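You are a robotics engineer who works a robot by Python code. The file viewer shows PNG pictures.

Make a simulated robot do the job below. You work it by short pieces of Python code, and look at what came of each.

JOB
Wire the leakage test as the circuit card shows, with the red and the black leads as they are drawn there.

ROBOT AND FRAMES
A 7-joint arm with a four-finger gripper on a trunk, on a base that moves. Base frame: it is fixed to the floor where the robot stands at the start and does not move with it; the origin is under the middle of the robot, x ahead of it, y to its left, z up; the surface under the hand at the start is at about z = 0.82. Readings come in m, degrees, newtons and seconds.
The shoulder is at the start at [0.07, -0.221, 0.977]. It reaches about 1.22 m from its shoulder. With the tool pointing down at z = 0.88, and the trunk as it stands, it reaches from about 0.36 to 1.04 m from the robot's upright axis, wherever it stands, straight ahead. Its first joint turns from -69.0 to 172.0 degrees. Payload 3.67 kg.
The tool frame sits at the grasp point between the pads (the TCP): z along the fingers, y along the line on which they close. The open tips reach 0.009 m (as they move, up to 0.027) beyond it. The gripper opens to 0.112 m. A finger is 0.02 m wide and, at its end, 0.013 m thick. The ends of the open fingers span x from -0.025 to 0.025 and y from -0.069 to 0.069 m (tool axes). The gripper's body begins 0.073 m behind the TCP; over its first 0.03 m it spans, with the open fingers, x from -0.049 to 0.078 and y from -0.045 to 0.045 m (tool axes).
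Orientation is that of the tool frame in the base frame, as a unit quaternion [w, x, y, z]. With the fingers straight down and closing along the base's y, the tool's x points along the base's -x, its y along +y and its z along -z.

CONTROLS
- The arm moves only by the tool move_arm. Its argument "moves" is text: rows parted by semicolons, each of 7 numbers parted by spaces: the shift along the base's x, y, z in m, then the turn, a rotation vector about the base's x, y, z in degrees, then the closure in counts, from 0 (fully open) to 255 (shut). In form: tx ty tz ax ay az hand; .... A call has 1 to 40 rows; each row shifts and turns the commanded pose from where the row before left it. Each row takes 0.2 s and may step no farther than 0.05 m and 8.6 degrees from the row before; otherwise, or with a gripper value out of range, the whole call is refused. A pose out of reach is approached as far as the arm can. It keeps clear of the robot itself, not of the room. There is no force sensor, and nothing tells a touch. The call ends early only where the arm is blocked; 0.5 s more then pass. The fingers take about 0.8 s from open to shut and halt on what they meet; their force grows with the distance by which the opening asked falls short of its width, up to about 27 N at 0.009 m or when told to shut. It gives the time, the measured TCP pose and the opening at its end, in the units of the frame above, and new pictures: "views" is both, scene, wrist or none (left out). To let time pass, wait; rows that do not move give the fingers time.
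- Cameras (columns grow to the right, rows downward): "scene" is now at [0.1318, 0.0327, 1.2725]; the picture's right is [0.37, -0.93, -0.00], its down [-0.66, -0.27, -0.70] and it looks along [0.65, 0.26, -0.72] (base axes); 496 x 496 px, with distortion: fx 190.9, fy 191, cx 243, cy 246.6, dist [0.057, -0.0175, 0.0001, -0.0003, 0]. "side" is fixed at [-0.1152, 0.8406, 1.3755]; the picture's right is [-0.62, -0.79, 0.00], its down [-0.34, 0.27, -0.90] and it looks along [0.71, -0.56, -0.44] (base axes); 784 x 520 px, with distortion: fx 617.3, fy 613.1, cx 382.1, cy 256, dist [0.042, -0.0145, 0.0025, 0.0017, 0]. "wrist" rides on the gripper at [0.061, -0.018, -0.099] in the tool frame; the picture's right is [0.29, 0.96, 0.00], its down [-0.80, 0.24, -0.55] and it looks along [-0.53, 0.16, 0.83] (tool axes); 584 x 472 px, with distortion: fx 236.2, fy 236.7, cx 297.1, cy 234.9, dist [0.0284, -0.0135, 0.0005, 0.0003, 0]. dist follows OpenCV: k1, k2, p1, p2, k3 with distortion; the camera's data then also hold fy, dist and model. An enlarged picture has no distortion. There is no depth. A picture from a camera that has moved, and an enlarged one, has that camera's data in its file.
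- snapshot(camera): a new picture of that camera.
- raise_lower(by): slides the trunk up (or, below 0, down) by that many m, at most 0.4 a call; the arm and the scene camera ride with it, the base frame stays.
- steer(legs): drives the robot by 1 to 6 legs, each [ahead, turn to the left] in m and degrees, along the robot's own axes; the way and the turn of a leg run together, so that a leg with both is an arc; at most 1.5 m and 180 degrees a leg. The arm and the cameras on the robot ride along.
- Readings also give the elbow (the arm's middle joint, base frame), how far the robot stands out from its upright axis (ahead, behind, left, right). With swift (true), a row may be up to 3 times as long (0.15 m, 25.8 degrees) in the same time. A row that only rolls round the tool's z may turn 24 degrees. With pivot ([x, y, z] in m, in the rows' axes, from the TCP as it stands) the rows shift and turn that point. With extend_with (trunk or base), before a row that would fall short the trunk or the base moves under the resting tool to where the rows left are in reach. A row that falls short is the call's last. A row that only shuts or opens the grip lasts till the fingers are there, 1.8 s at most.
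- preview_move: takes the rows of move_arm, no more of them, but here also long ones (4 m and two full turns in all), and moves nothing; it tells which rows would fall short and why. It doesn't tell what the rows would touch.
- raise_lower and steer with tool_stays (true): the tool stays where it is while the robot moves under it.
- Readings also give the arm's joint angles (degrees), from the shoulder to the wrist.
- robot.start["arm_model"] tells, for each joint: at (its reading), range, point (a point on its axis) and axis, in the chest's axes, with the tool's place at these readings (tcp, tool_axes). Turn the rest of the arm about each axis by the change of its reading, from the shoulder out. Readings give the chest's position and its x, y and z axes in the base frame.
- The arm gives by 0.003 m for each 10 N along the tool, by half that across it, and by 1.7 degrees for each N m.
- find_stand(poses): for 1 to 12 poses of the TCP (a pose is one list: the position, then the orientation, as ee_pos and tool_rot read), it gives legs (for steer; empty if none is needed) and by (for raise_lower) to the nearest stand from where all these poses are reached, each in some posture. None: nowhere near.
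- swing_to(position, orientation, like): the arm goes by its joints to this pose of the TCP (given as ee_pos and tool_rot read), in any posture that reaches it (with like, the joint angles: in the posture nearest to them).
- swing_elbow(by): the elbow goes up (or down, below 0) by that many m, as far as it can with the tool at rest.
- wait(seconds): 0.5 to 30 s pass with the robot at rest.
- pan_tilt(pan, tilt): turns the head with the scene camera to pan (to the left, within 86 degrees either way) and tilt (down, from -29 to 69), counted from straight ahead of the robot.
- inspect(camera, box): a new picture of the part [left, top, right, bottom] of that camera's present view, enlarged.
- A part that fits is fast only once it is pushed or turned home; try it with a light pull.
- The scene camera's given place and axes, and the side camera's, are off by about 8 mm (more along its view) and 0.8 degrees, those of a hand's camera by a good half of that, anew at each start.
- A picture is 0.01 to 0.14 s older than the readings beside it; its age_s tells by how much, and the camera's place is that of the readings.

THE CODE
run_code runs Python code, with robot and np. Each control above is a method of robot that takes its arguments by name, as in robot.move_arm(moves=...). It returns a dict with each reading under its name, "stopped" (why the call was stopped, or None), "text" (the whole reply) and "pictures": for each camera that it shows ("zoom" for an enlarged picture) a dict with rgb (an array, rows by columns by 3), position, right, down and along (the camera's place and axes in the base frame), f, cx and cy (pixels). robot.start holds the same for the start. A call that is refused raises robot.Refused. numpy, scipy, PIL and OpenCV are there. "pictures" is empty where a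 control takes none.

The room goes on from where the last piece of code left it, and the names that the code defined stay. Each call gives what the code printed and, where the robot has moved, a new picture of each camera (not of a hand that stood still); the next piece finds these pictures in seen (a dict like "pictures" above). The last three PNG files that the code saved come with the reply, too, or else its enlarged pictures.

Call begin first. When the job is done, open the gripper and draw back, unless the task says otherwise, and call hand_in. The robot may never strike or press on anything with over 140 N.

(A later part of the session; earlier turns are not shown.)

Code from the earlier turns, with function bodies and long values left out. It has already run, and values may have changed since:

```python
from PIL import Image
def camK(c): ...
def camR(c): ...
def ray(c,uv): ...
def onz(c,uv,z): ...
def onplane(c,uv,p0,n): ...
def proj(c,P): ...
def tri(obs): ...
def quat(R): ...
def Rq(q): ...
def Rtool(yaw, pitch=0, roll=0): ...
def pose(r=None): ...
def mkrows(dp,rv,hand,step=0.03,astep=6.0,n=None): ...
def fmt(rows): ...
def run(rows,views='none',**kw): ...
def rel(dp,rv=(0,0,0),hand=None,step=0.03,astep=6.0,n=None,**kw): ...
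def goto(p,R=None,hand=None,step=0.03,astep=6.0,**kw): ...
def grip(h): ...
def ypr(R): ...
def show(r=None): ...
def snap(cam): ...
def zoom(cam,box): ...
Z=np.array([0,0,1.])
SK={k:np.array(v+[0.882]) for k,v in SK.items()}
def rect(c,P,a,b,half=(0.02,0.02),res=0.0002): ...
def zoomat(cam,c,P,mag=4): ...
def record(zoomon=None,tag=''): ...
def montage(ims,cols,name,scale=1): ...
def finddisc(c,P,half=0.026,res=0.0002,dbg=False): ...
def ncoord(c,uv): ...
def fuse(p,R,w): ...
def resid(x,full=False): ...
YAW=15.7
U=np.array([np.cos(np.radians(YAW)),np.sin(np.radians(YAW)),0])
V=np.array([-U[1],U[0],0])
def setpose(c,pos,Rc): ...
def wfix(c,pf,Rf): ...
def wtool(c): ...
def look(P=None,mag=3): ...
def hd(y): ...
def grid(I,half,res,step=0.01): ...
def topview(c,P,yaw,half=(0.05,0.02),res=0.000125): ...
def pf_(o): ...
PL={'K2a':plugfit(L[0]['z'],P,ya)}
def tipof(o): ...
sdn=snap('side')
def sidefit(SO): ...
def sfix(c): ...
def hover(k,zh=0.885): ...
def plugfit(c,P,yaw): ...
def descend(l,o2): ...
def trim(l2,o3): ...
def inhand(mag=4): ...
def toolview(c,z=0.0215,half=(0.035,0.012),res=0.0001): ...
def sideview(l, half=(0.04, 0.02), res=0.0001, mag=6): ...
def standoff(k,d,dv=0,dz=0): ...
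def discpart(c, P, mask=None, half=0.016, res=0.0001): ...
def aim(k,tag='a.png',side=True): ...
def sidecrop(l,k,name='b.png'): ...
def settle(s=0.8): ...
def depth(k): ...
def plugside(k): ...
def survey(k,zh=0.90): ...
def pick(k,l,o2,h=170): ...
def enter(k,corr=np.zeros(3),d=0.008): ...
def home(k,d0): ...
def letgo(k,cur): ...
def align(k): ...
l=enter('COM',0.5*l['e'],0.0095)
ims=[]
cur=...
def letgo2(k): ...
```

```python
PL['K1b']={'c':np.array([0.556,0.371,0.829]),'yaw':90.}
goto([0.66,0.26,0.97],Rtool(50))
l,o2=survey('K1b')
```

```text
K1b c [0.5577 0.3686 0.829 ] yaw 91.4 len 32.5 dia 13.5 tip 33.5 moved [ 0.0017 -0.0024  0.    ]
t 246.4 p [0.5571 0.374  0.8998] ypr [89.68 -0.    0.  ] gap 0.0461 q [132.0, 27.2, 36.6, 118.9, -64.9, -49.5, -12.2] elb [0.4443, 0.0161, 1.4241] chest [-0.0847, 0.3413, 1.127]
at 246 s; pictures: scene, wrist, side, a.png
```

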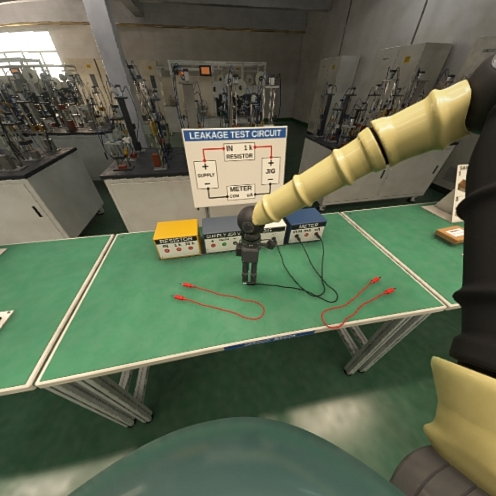

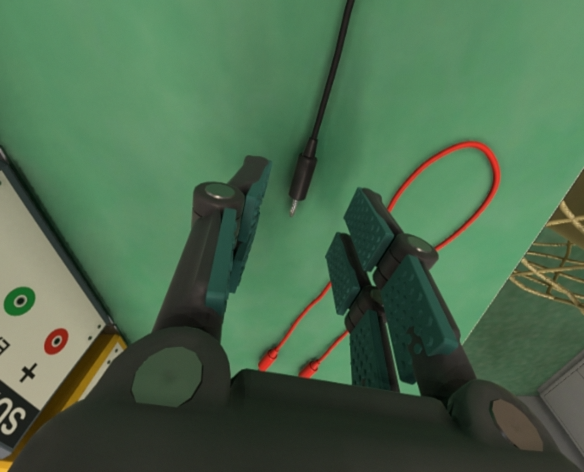

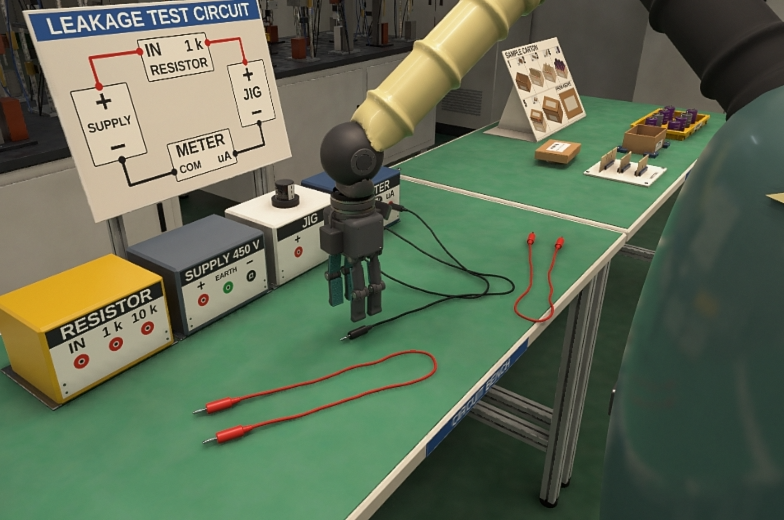

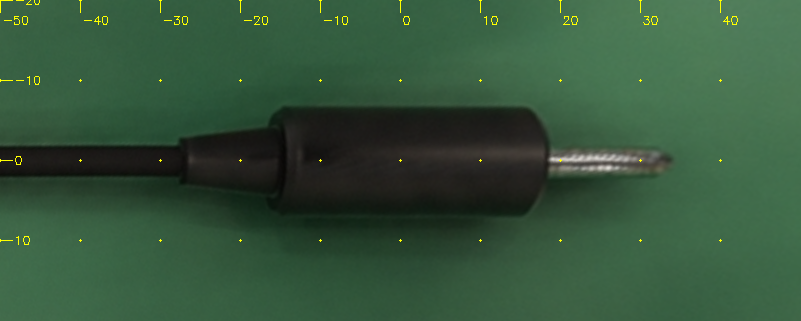

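```python
GZ=0.8497
h0,h1=pick('K1b',l,o2,172)
goto(SK['S-']-0.12*U+0.025*Z-0.02*V,Rtool(55),step=0.012);settle();show()
l=look();zs,I=sideview(l);h2=inhand()
montage([I,np.vstack([toolview(h0),toolview(h2)])],2,'a.png')
```

```text
hover in tool [-0.0132  0.0021  0.037 ] z 0.8659521118974024
down in tool [-0.0141 -0.0008  0.0222] z 0.8511965660714368 dyaw -0.47749346063049813
t 253.1 p [0.5557 0.3554 0.8501] ypr [91.46  0.08 -0.24] gap 0.0132 q [129.1, 27.4, 33.5, 119.8, -70.3, -45.3, -11.5] elb [0.4572, 0.0138, 1.3995] chest [-0.0845, 0.3415, 1.1263]
t 257.3 p [0.6388 0.4044 0.9001] ypr [55.03 -0.05  0.15] gap 0.0132 q [129.6, 21.3, 34.7, 106.2, -55.4, -49.8, 11.2] elb [0.4588, 0.0684, 1.4175] chest [-0.0845, 0.3421, 1.1273]
at 257 s; pictures: scene, wrist, side, a.png
```

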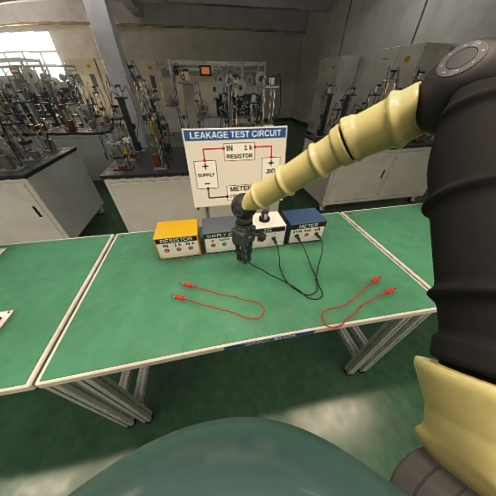

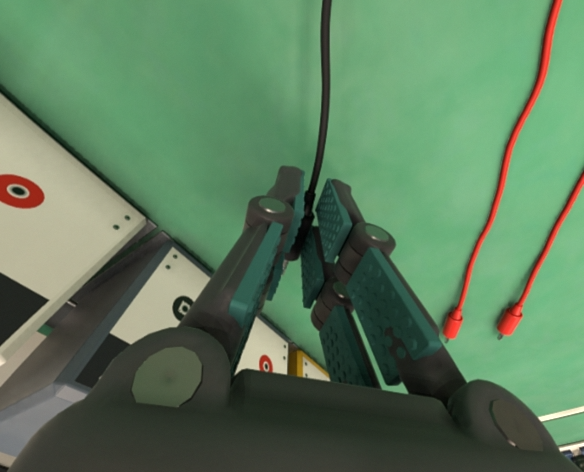

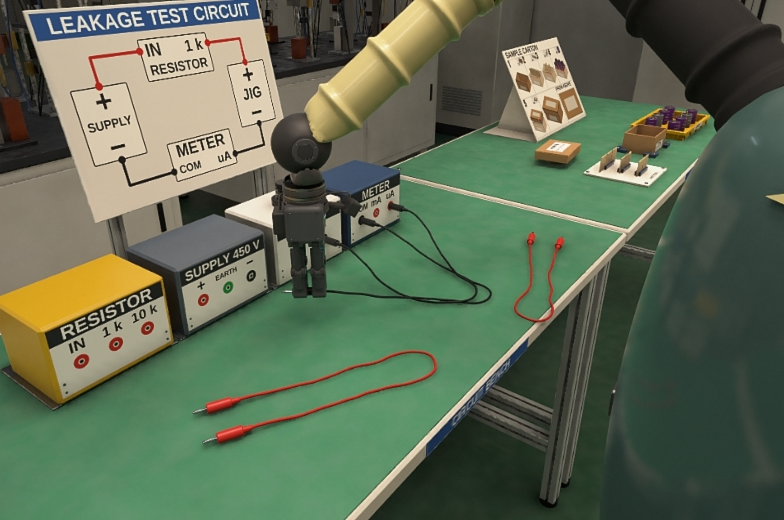

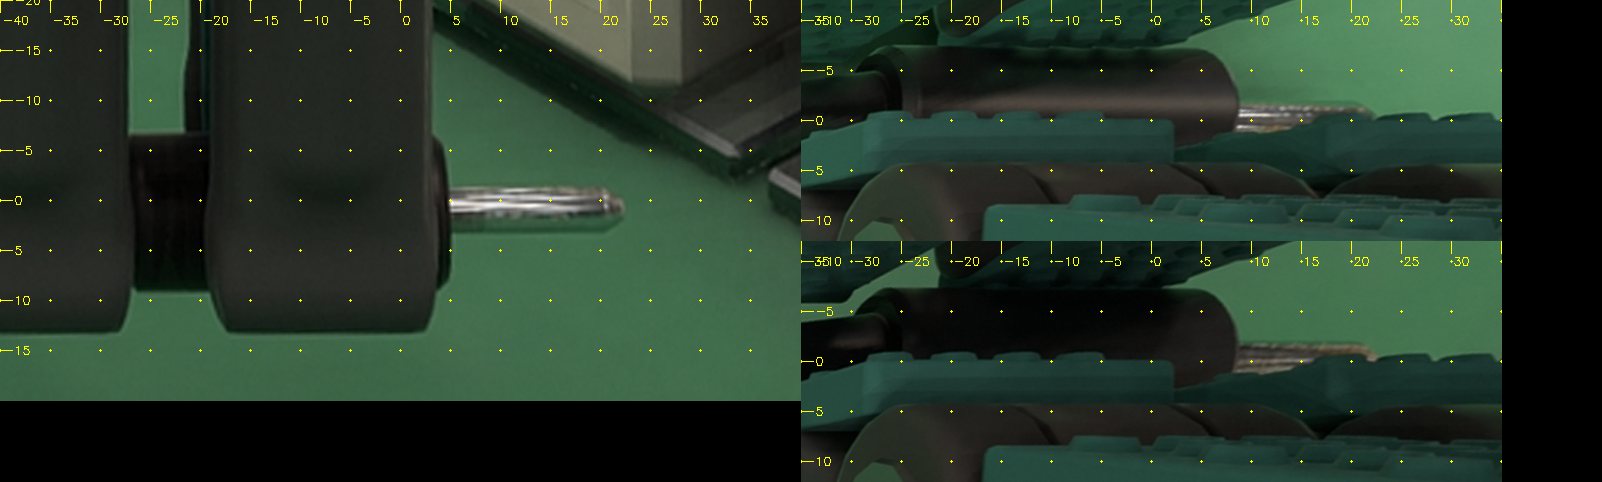

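```python
TIP=np.array([-0.0476,0.0003,0.0224])
l=align('S-')
```

```text
S- dist 11.6 wrist: hole is right -0.9 down 0.4 (r 10.56 n 47) | model right 0.0 down -0.2 ypr [15.82  0.15 -0.17]
S- dist 3.2 wrist: hole is right -0.5 down -1.2 (r 10.43 n 52) | model right -0.2 down 0.4 ypr [15.82  0.2  -0.18]
S- dist 4.0 wrist: hole is right 0.6 down -0.2 (r 10.44 n 51) | model right 0.7 down 0.0 ypr [15.78  0.16 -0.19]
at 266 s; pictures: scene, wrist, side, a.png, b.png
```

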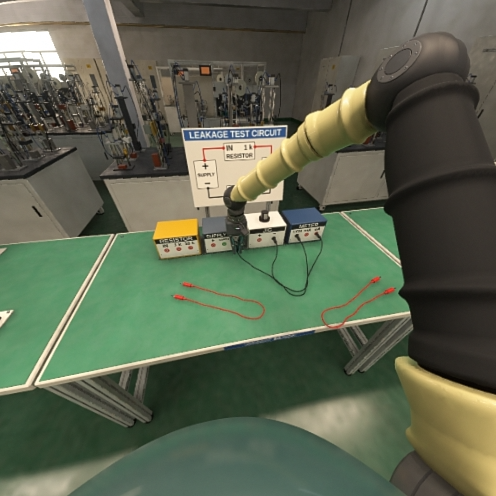

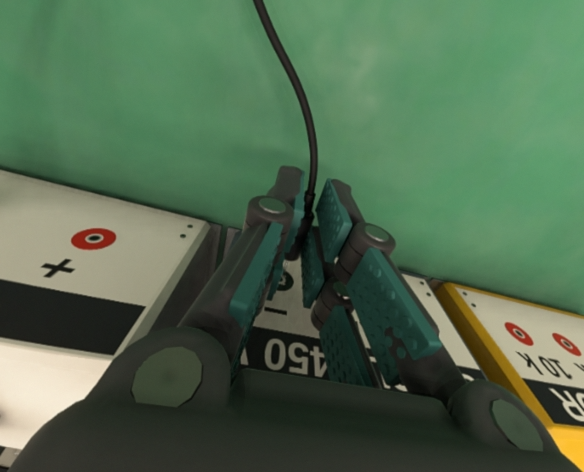

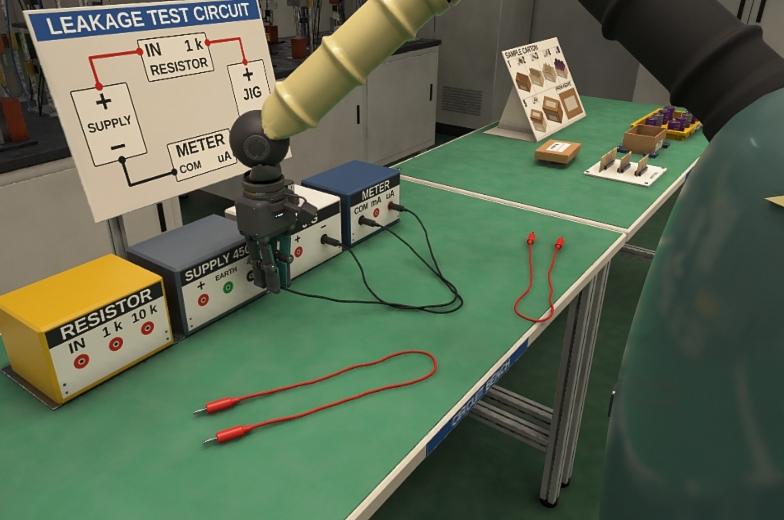

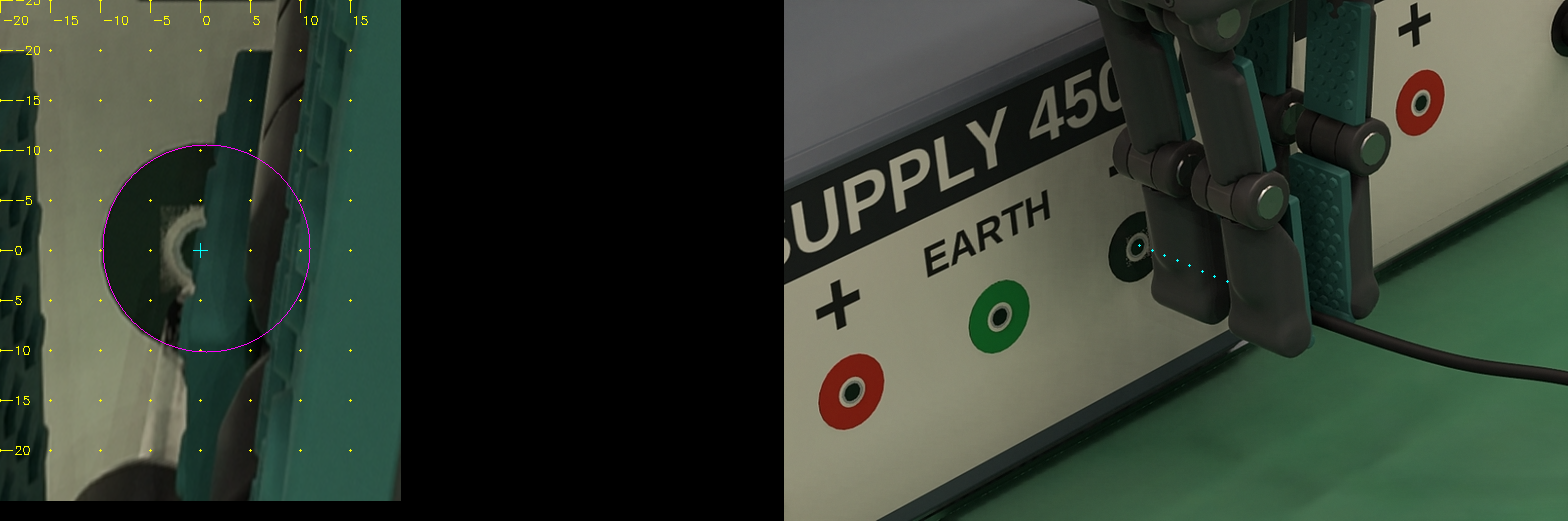

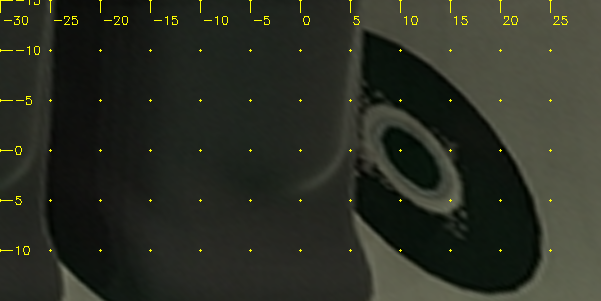

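```python
l=enter('S-',0.6*l['e'],0.009)
```

```text
S- dist -3.4 wrist: hole is right 0.6 down -0.3 (r 10.58 n 46) | model right 1.3 down -0.2 ypr [15.67  0.02 -0.23]
t 268.7 p [0.7051 0.442  0.8979] ypr [15.74  0.08 -0.24] gap 0.0132 q [127.8, 12.8, 30.3, 94.0, -43.3, -49.4, 39.9] elb [0.466, 0.1464, 1.413] chest [-0.085, 0.3419, 1.1255]
at 269 s; pictures: scene, wrist, side, a.png, b.png
```

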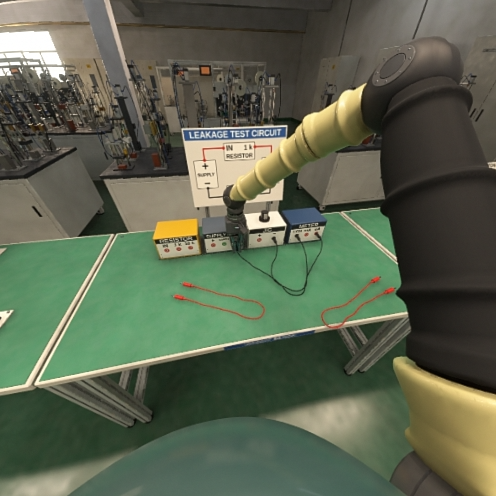

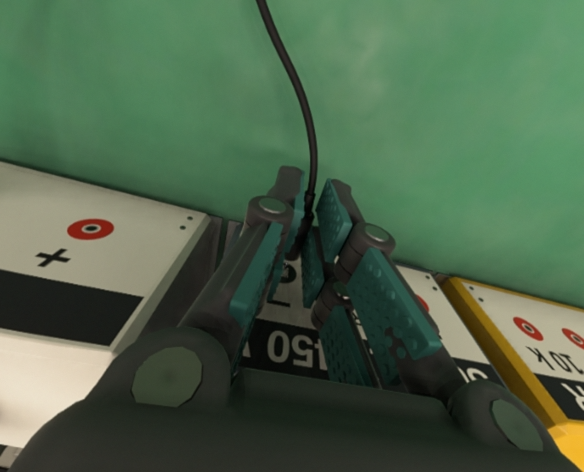

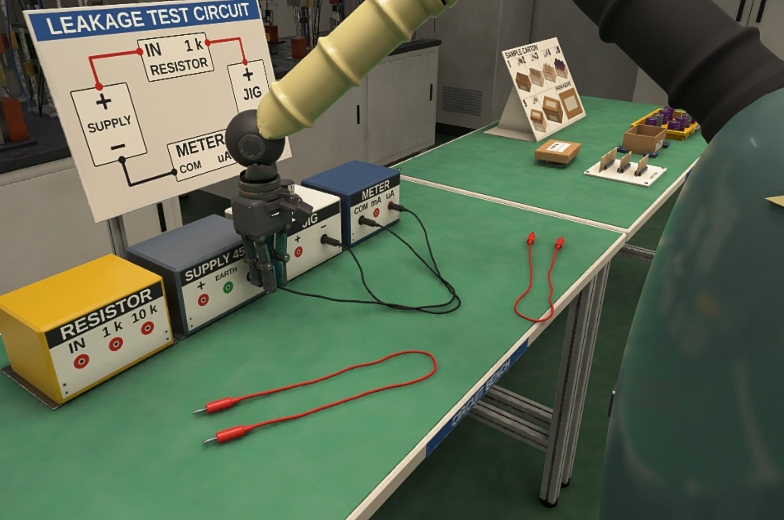

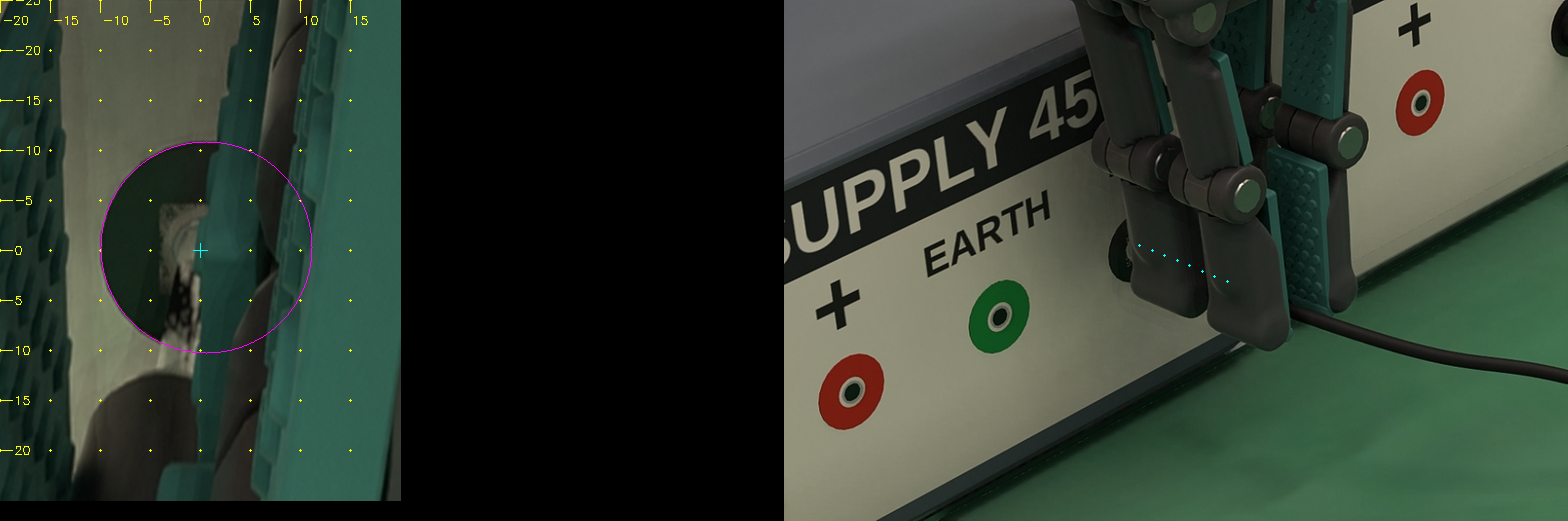

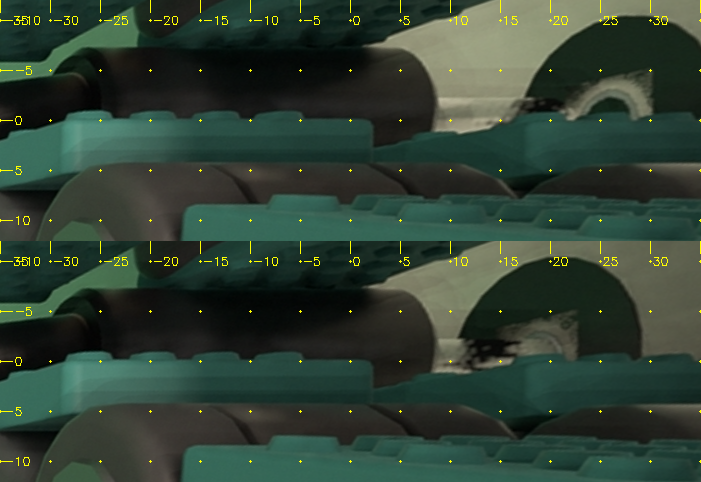

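```python
hA=inhand()
rel(0.004*U-0.0004*V,step=0.001);settle();l=depth('S-');montage([toolview(hA),toolview(inhand())],2,'a.png')
dd=-(SK['S-']-(l['p']+l['R']@TIP))@U
def home(k,d0):
    ims=[];cur=d0
    for tgt in (0.013,0.019,0.0215,0.0235,0.0165):
        rel((tgt-cur)*U,step=0.001);cur=tgt;settle(0.5);print('cmd %.1f'%(tgt*1e3),end=' ');depth(k);ims.append(toolview(inhand()))
    montage(ims[1:],2,'b.png');return cur
if dd>0.0062: cur=home('S-',0.008)
```

```text
depth 6.6  hole right 1.2 down -0.4 ypr [15.86 -0.04 -0.15] gap 0.0132 q [127.5, 12.9, 30.4, 93.4, -43.2, -49.7, 39.2]
cmd 13.0 depth 12.6  hole right 0.9 down -0.3 ypr [15.9  -0.11 -0.08] gap 0.0132 q [127.1, 12.8, 30.5, 92.5, -43.0, -50.1, 38.7]
cmd 19.0 depth 16.8  hole right 0.5 down -0.7 ypr [16.07 -0.37 -0.17] gap 0.0132 q [126.3, 13.0, 31.2, 91.4, -43.4, -51.0, 38.5]
cmd 21.5 depth 19.1  hole right 0.8 down -0.9 ypr [16.05 -0.4  -0.11] gap 0.0132 q [126.1, 13.0, 31.3, 91.1, -43.3, -51.2, 38.3]
cmd 23.5 depth 19.5  hole right 0.6 down -1.3 ypr [15.82 -0.46 -0.25] gap 0.0132 q [126.1, 12.9, 31.2, 91.0, -43.1, -51.3, 38.4]
cmd 16.5 depth 19.1  hole right 0.3 down -0.9 ypr [15.93  0.2  -0.12] gap 0.0132 q [126.5, 12.9, 30.9, 91.8, -43.5, -50.2, 38.8]
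at 280 s; pictures: scene, wrist, side, a.png, b.png
```

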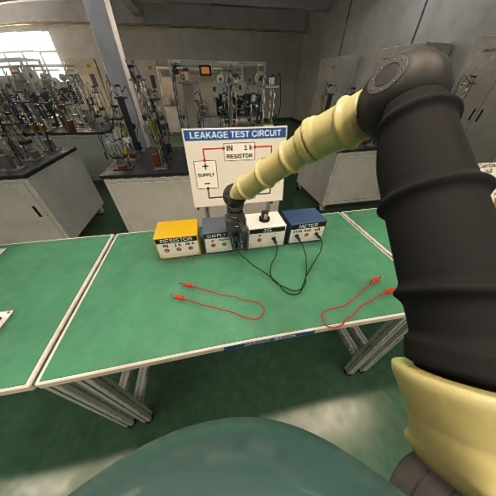

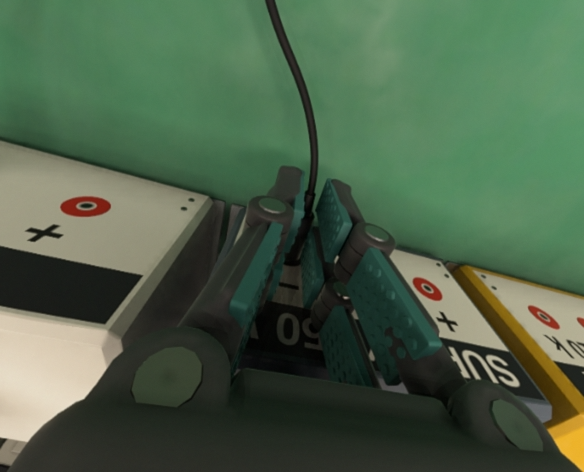

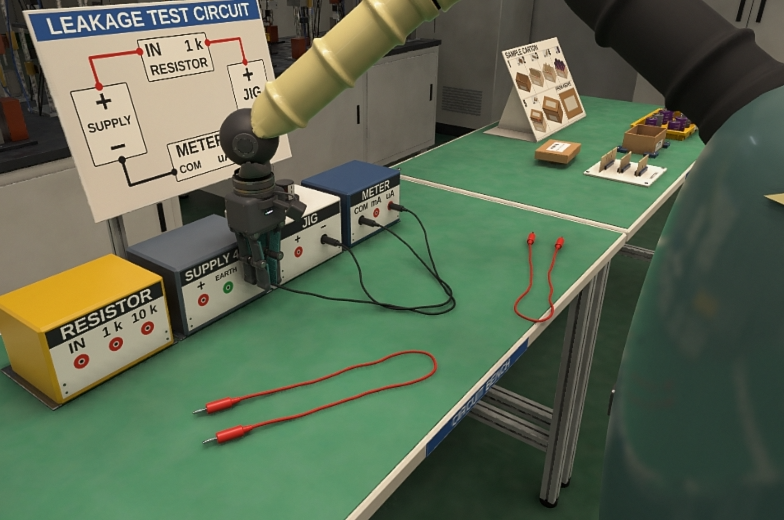

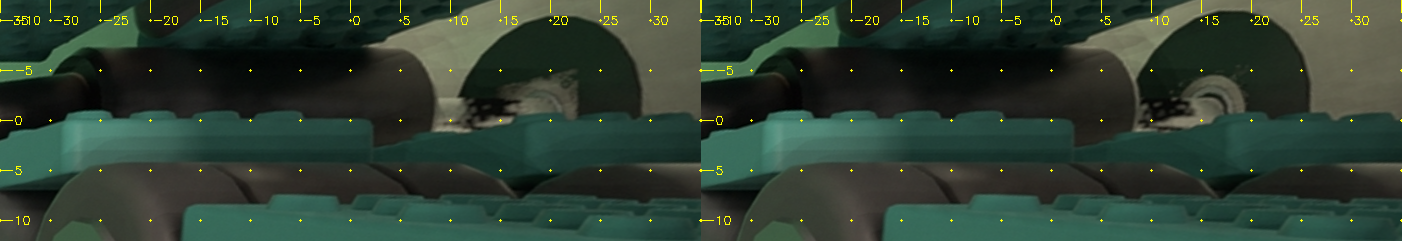

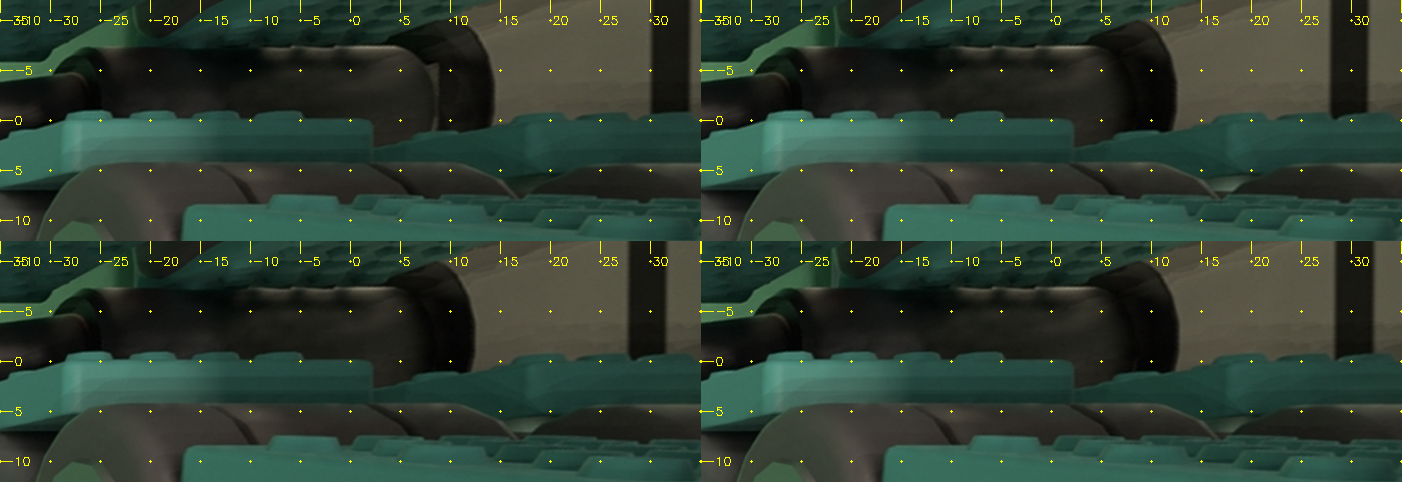

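```python
def finish(k,cur):
    rel((0.023-cur)*U,step=0.001);rel(-0.003*U,step=0.001);settle(0.5);letgo2(k)
finish('S-',cur)
goto([0.62,0.52,0.96],Rtool(50))
l,o2=survey('R1a')
```

```text
R1a c [0.528  0.6156 0.829 ] yaw 78.7 len 32.5 dia 13.5 tip 33.5 moved [ 0.0004 -0.0015  0.    ]
t 290.8 p [0.5325 0.6237 0.899 ] ypr [78.39  0.06  0.25] gap 0.0462 q [124.7, 3.5, 48.0, 101.0, -54.0, -51.4, 5.9] elb [0.4684, 0.2379, 1.4033] chest [-0.0844, 0.3424, 1.127]
at 291 s; pictures: scene, wrist, side, c.png, a.png
```

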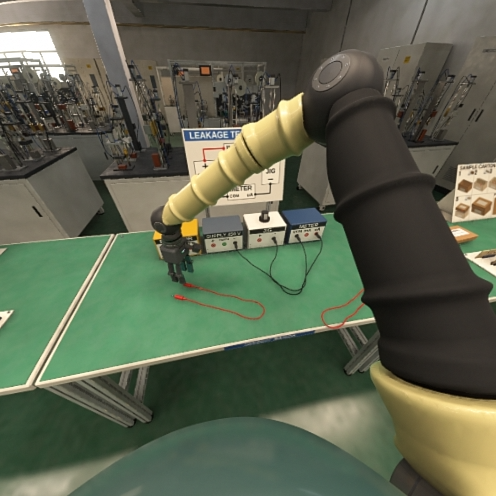

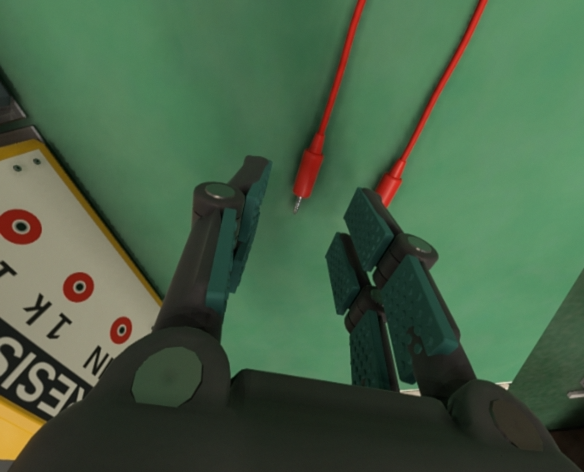

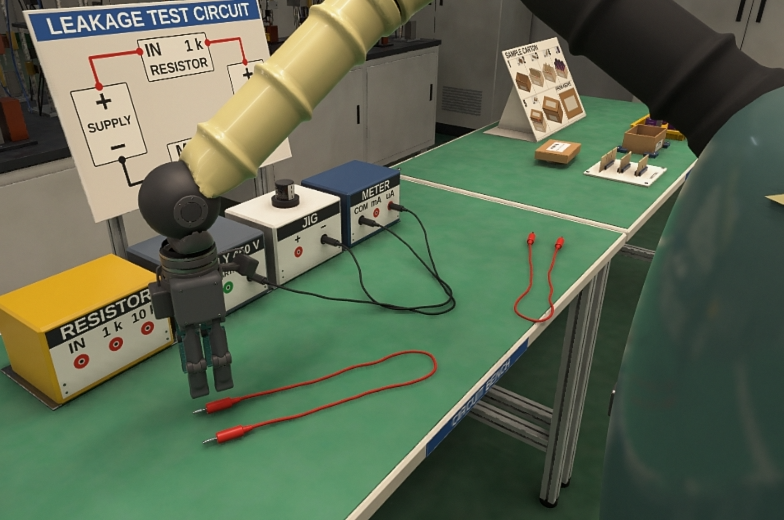

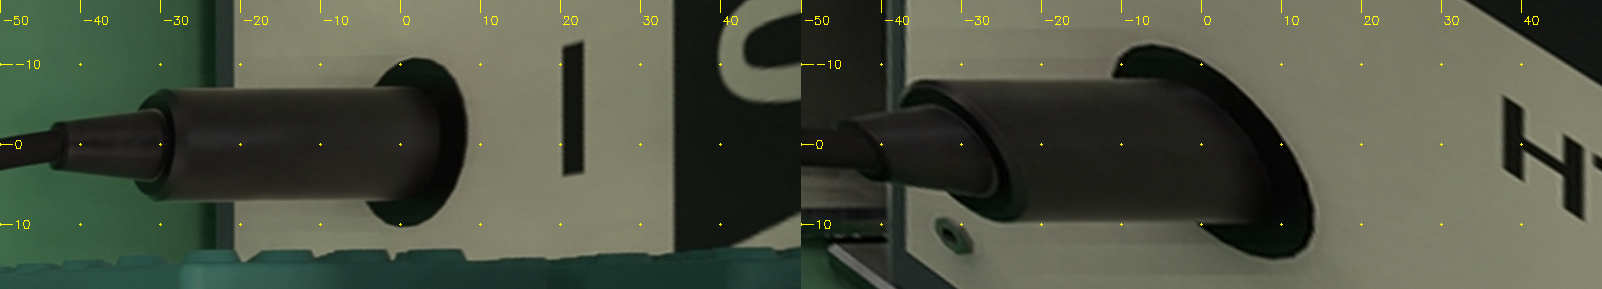

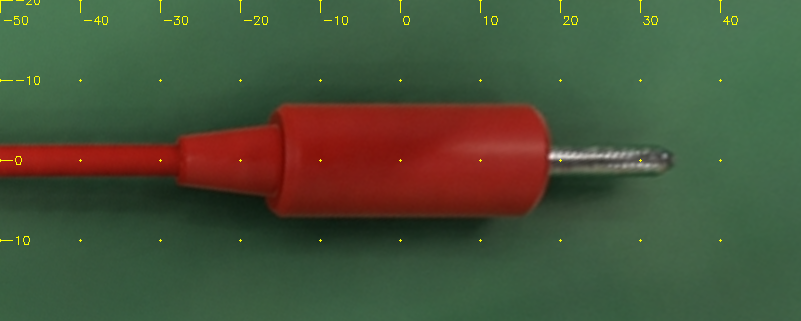

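```python
GX=0.0145
h0,h1=pick('R1a',l,o2,172)
goto(SK['S+']-0.125*U+0.025*Z+0.02*V,Rtool(62),step=0.012);settle();show()
l=look();zs,I=sideview(l);h2=inhand()
montage([I,np.vstack([toolview(h0),toolview(h2)])],2,'a.png')
```

```text
hover in tool [-0.0182  0.0004  0.0383] z 0.8672727081190489
down in tool [-0.0135 -0.0003  0.0218] z 0.8507141054704686 dyaw 0.0090749813827955
t 297.3 p [0.5247 0.6016 0.8496] ypr [78.88 -0.15 -0.18] gap 0.0145 q [123.0, 3.2, 44.8, 104.1, -58.0, -46.6, 8.4] elb [0.4728, 0.2431, 1.3904] chest [-0.0844, 0.3415, 1.1261]
t 301.8 p [0.5974 0.5366 0.8991] ypr [62.01 -0.02 -0.26] gap 0.0145 q [126.4, 10.2, 41.8, 102.0, -53.6, -50.3, 13.6] elb [0.4718, 0.1749, 1.4114] chest [-0.0842, 0.3422, 1.1265]
at 302 s; pictures: scene, wrist, side, a.png
```

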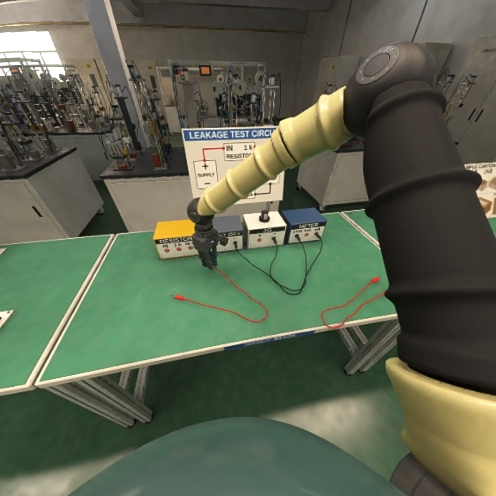

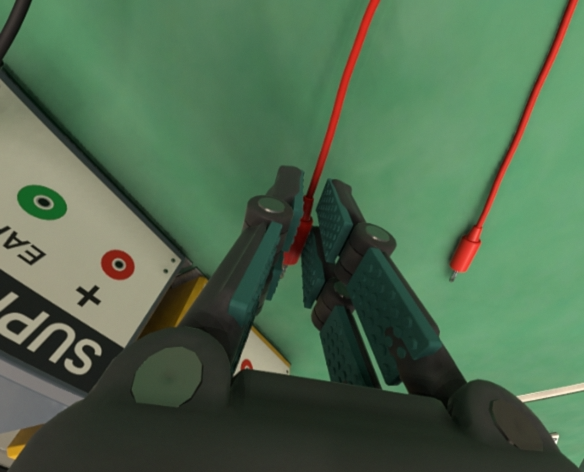

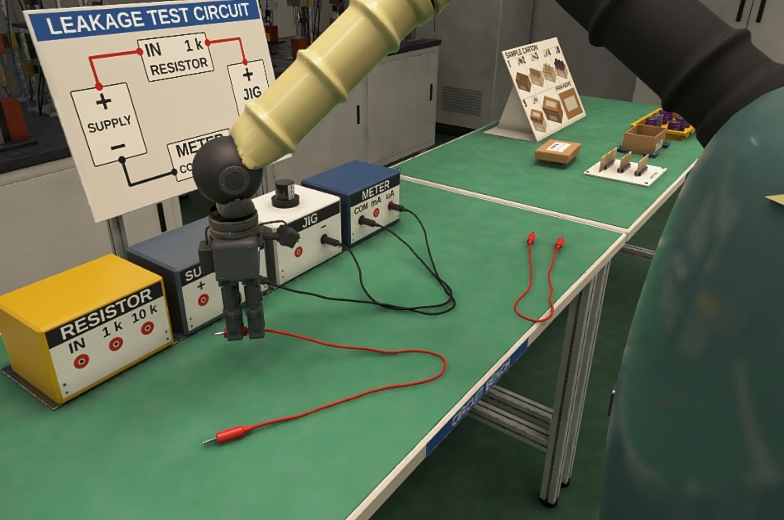

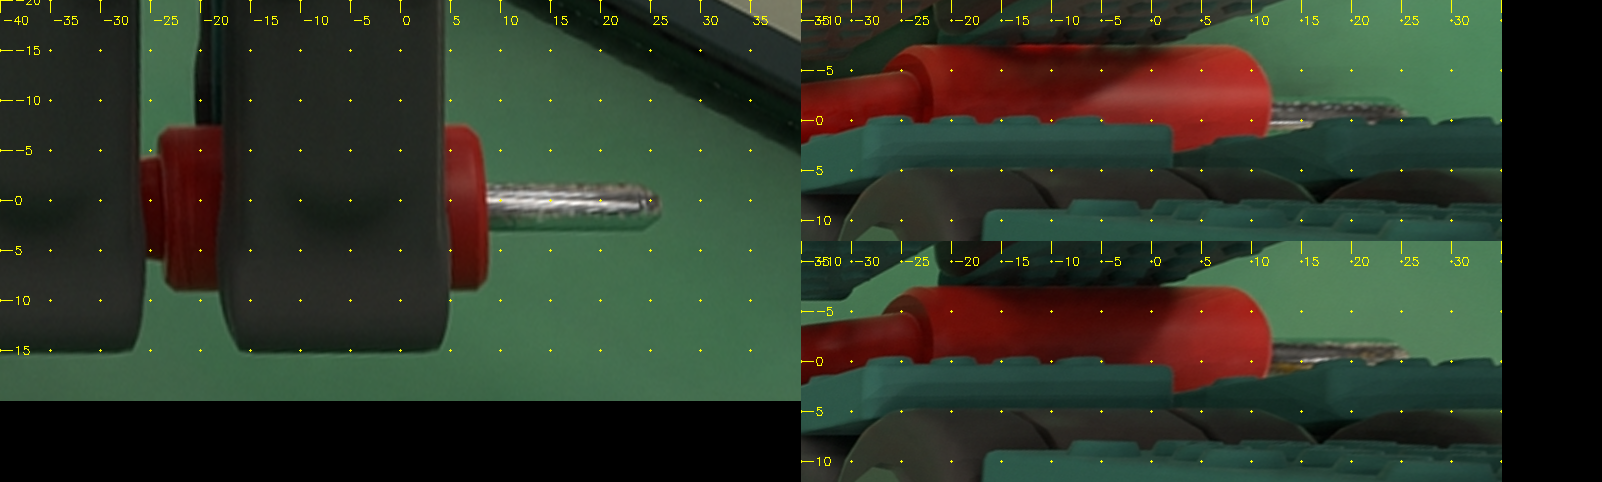

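```python
TIP=np.array([-0.0499,0.0003,0.0214])
l=align('S+')
```

```text
S+ dist 15.6 wrist: hole is right -1.5 down -0.4 (r 10.43 n 49) | model right -0.7 down -0.3 ypr [15.37  0.11 -0.06]
S+ dist 2.2 wrist: hole is right -0.2 down 0.0 (r 10.49 n 50) | model right 0.5 down 0.5 ypr [15.38  0.13  0.01]
at 308 s; pictures: scene, wrist, side, a.png, b.png
```

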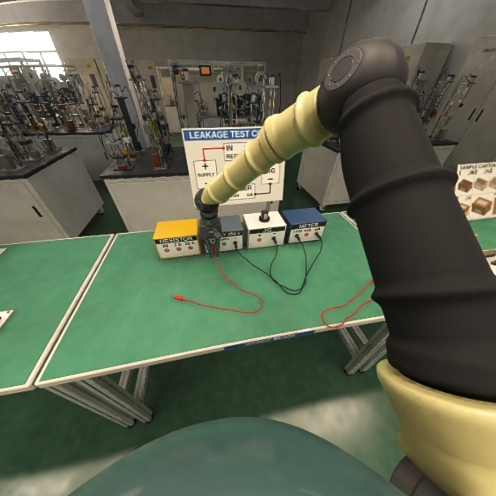

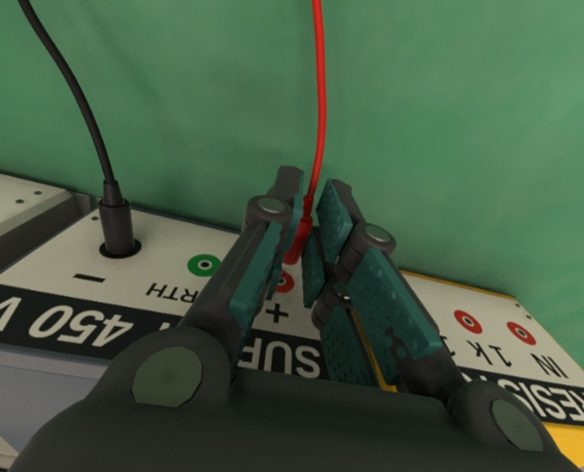

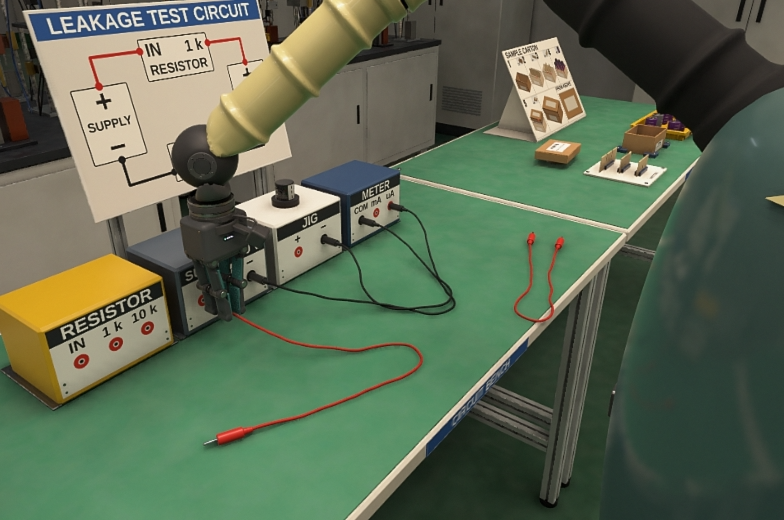

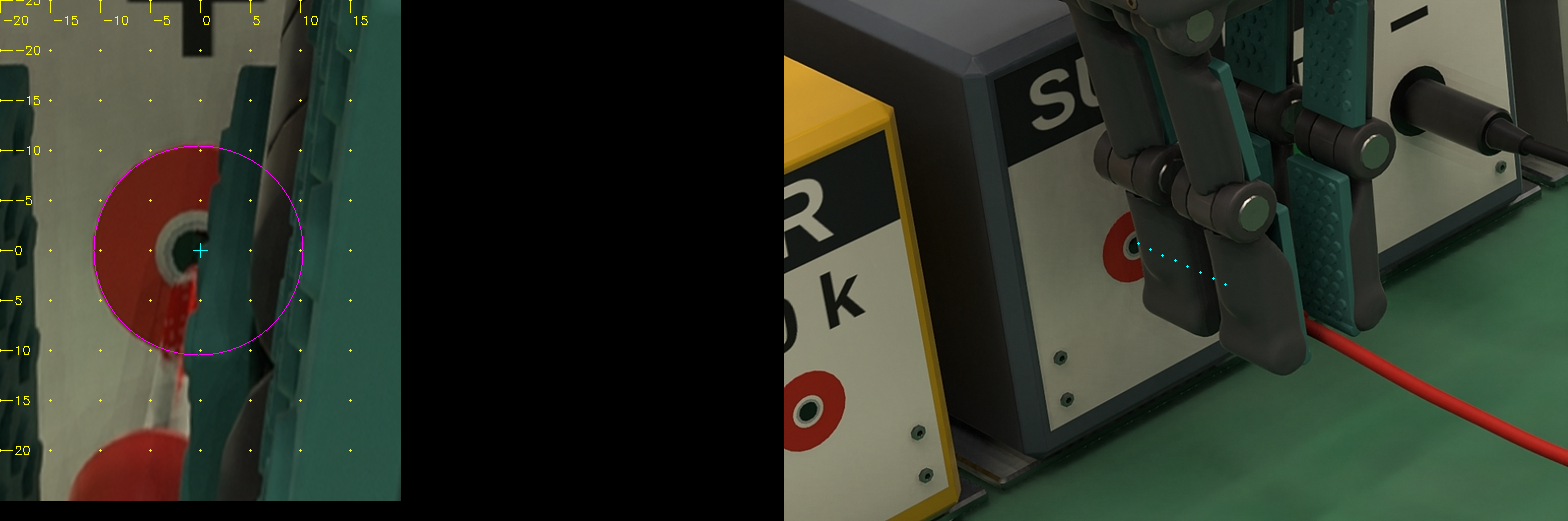

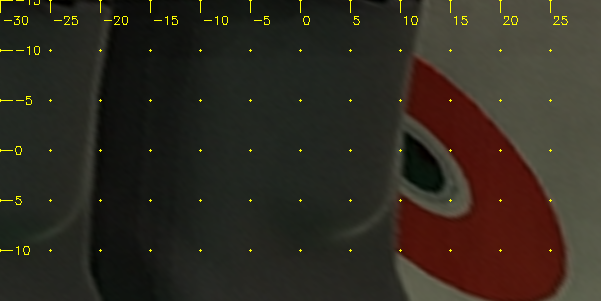

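```python
def insert(k,l):
    d0=l['d'];l=enter(k,0.6*l['e'],d0+0.0055)
    Image.open('b.png').save('c.png')
    if -l['d']>0.0038 and abs(ypr(l['R'])[1])<0.5: return home(k,0.0055)
    print('not advanced as expected')
cur=insert('S+',l)
```

```text
S+ dist -4.1 wrist: hole is right 0.2 down 0.2 (r 10.56 n 45) | model right 0.3 down 0.1 ypr [15.17 -0.24 -0.08]
t 310.9 p [0.6769 0.5375 0.8977] ypr [15.17 -0.24 -0.08] gap 0.0145 q [126.3, 5.0, 33.8, 90.6, -40.1, -49.9, 44.8] elb [0.4637, 0.2171, 1.4112] chest [-0.085, 0.3416, 1.1258]
cmd 13.0 depth 10.8  hole right 0.2 down -0.1 ypr [15.57 -0.17  0.05] gap 0.0145 q [125.5, 5.6, 34.6, 89.7, -41.0, -50.7, 44.5]
cmd 19.0 depth 13.8  hole right -0.3 down -0.6 ypr [15.37 -0.32  0.02] gap 0.0145 q [125.2, 5.4, 34.6, 88.8, -40.7, -51.1, 44.2]
cmd 21.5 depth 17.7  hole right 0.7 down -0.8 ypr [15.33 -0.24 -0.08] gap 0.0145 q [124.9, 5.3, 34.6, 88.2, -40.6, -51.4, 44.0]
cmd 23.5 depth 19.1  hole right 0.2 down 0.4 ypr [15.41 -0.36 -0.05] gap 0.0145 q [124.7, 5.3, 34.6, 87.8, -40.4, -51.7, 43.7]
cmd 16.5 depth 18.3  hole right -0.2 down 0.2 ypr [15.44  0.26  0.03] gap 0.0145 q [125.3, 5.2, 34.3, 88.7, -40.8, -50.6, 44.2]
at 320 s; pictures: scene, wrist, side, a.png, c.png, b.png
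```

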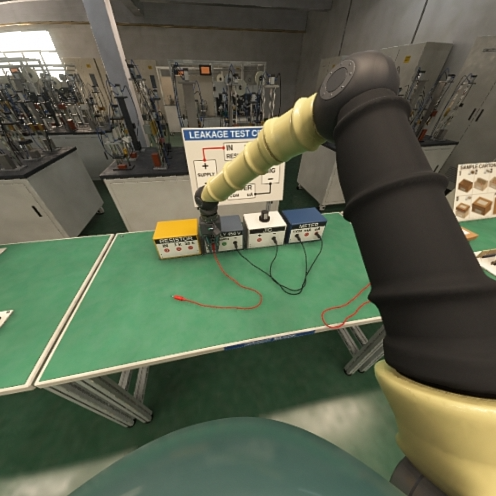

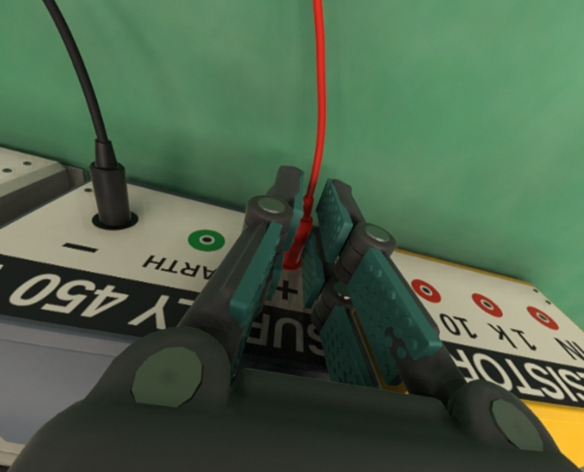

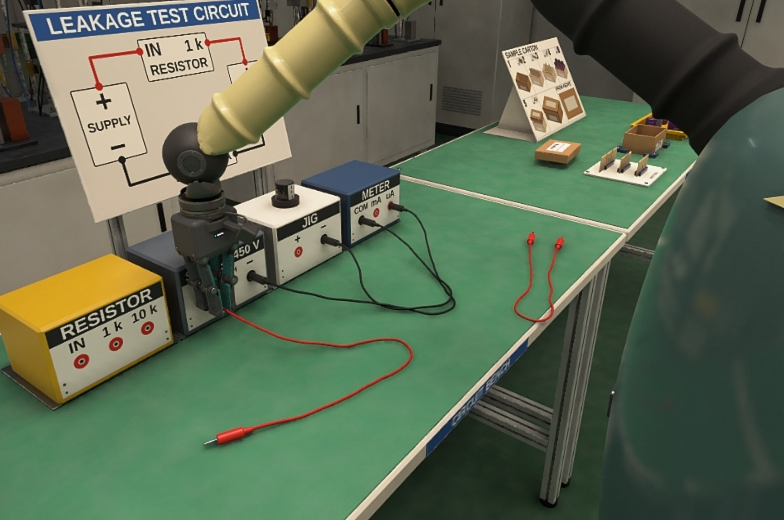

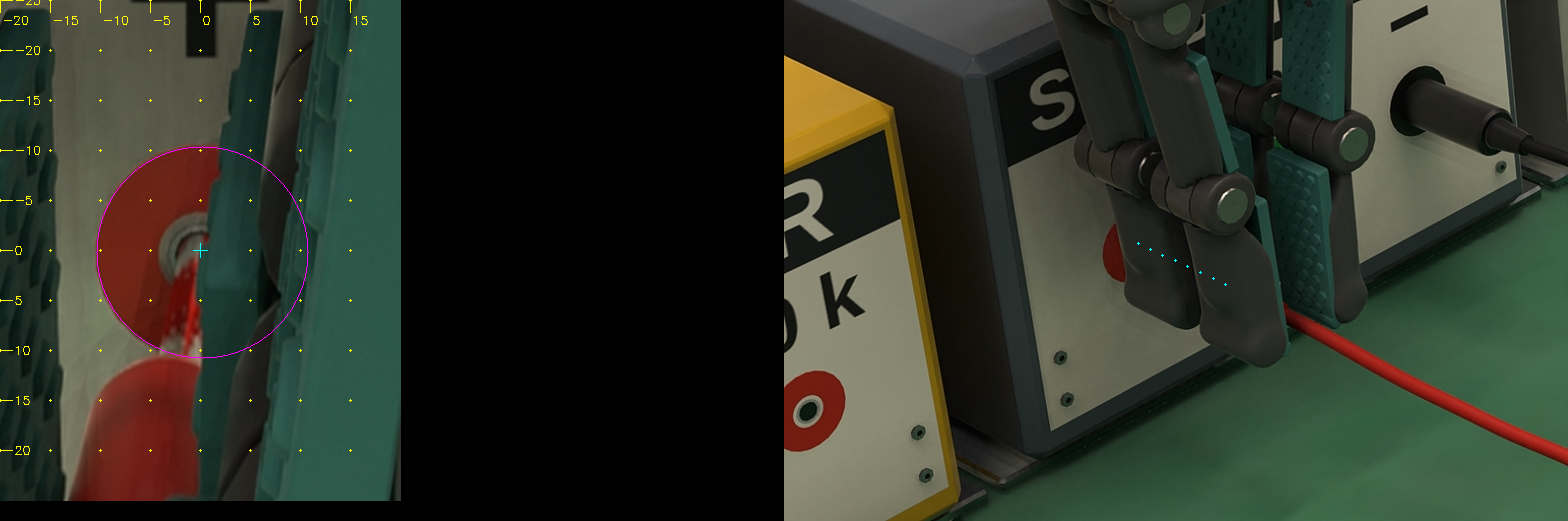

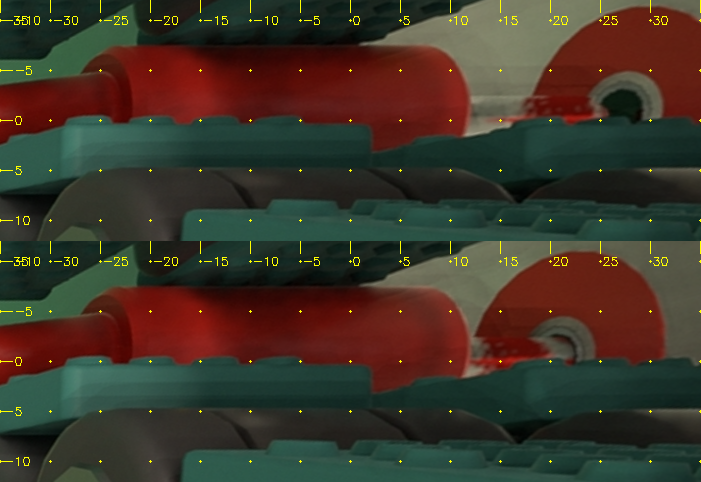

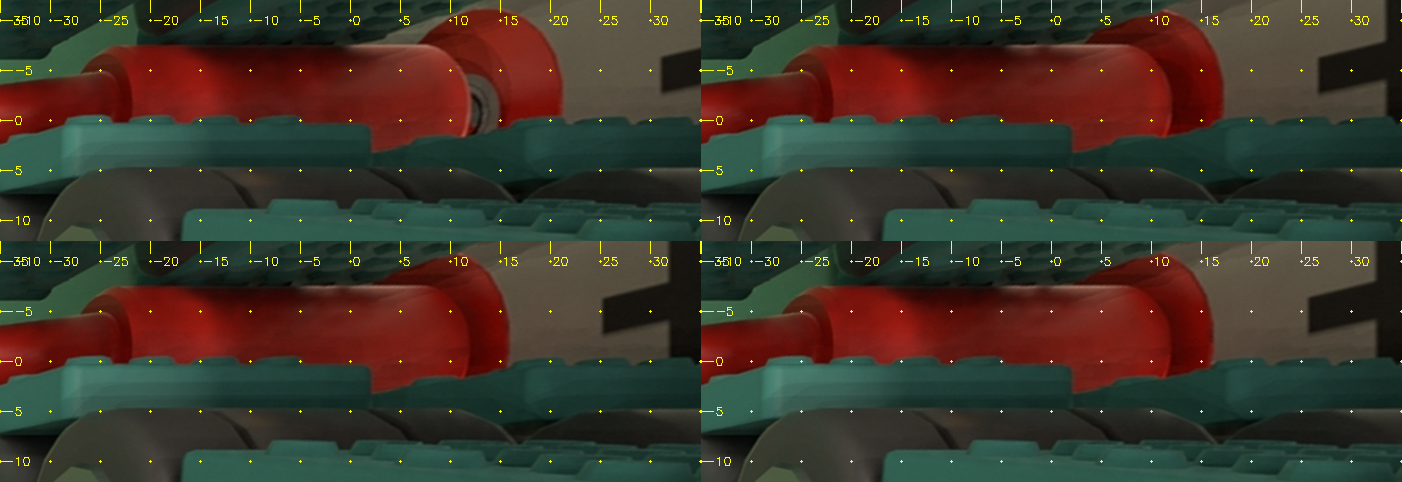

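```python
def finish(k,cur):
    ims=[]
    for tgt in (0.0252,0.021):
        rel((tgt-cur)*U,step=0.001);cur=tgt;settle(0.5);depth(k);ims.append(toolview(inhand()))
    montage(ims,2,'b.png');letgo2(k)
finish('S+',cur)
goto([0.56,0.60,0.96],Rtool(50))
l,o2=survey('R1b')
```

```text
depth 18.6  hole right 0.4 down 0.0 ypr [15.21 -0.65 -0.24] gap 0.0145 q [124.7, 5.1, 34.5, 87.6, -40.0, -52.0, 43.5]
depth 18.7  hole right 0.3 down 0.4 ypr [15.62 -0.12  0.14] gap 0.0145 q [125.1, 5.3, 34.3, 88.3, -40.3, -51.1, 43.5]
R1b c [0.4664 0.6285 0.829 ] yaw 78.5 len 32.5 dia 13.5 tip 33.5 moved [-0.0023 -0.0008  0.    ]
t 332.3 p [0.4725 0.6355 0.9036] ypr [78.39  0.07  0.09] gap 0.0458 q [127.0, 1.2, 50.0, 106.1, -54.7, -49.3, 12.4] elb [0.4473, 0.2569, 1.4205] chest [-0.0847, 0.3409, 1.1265]
at 332 s; pictures: scene, wrist, side, b.png, c.png, a.png
```

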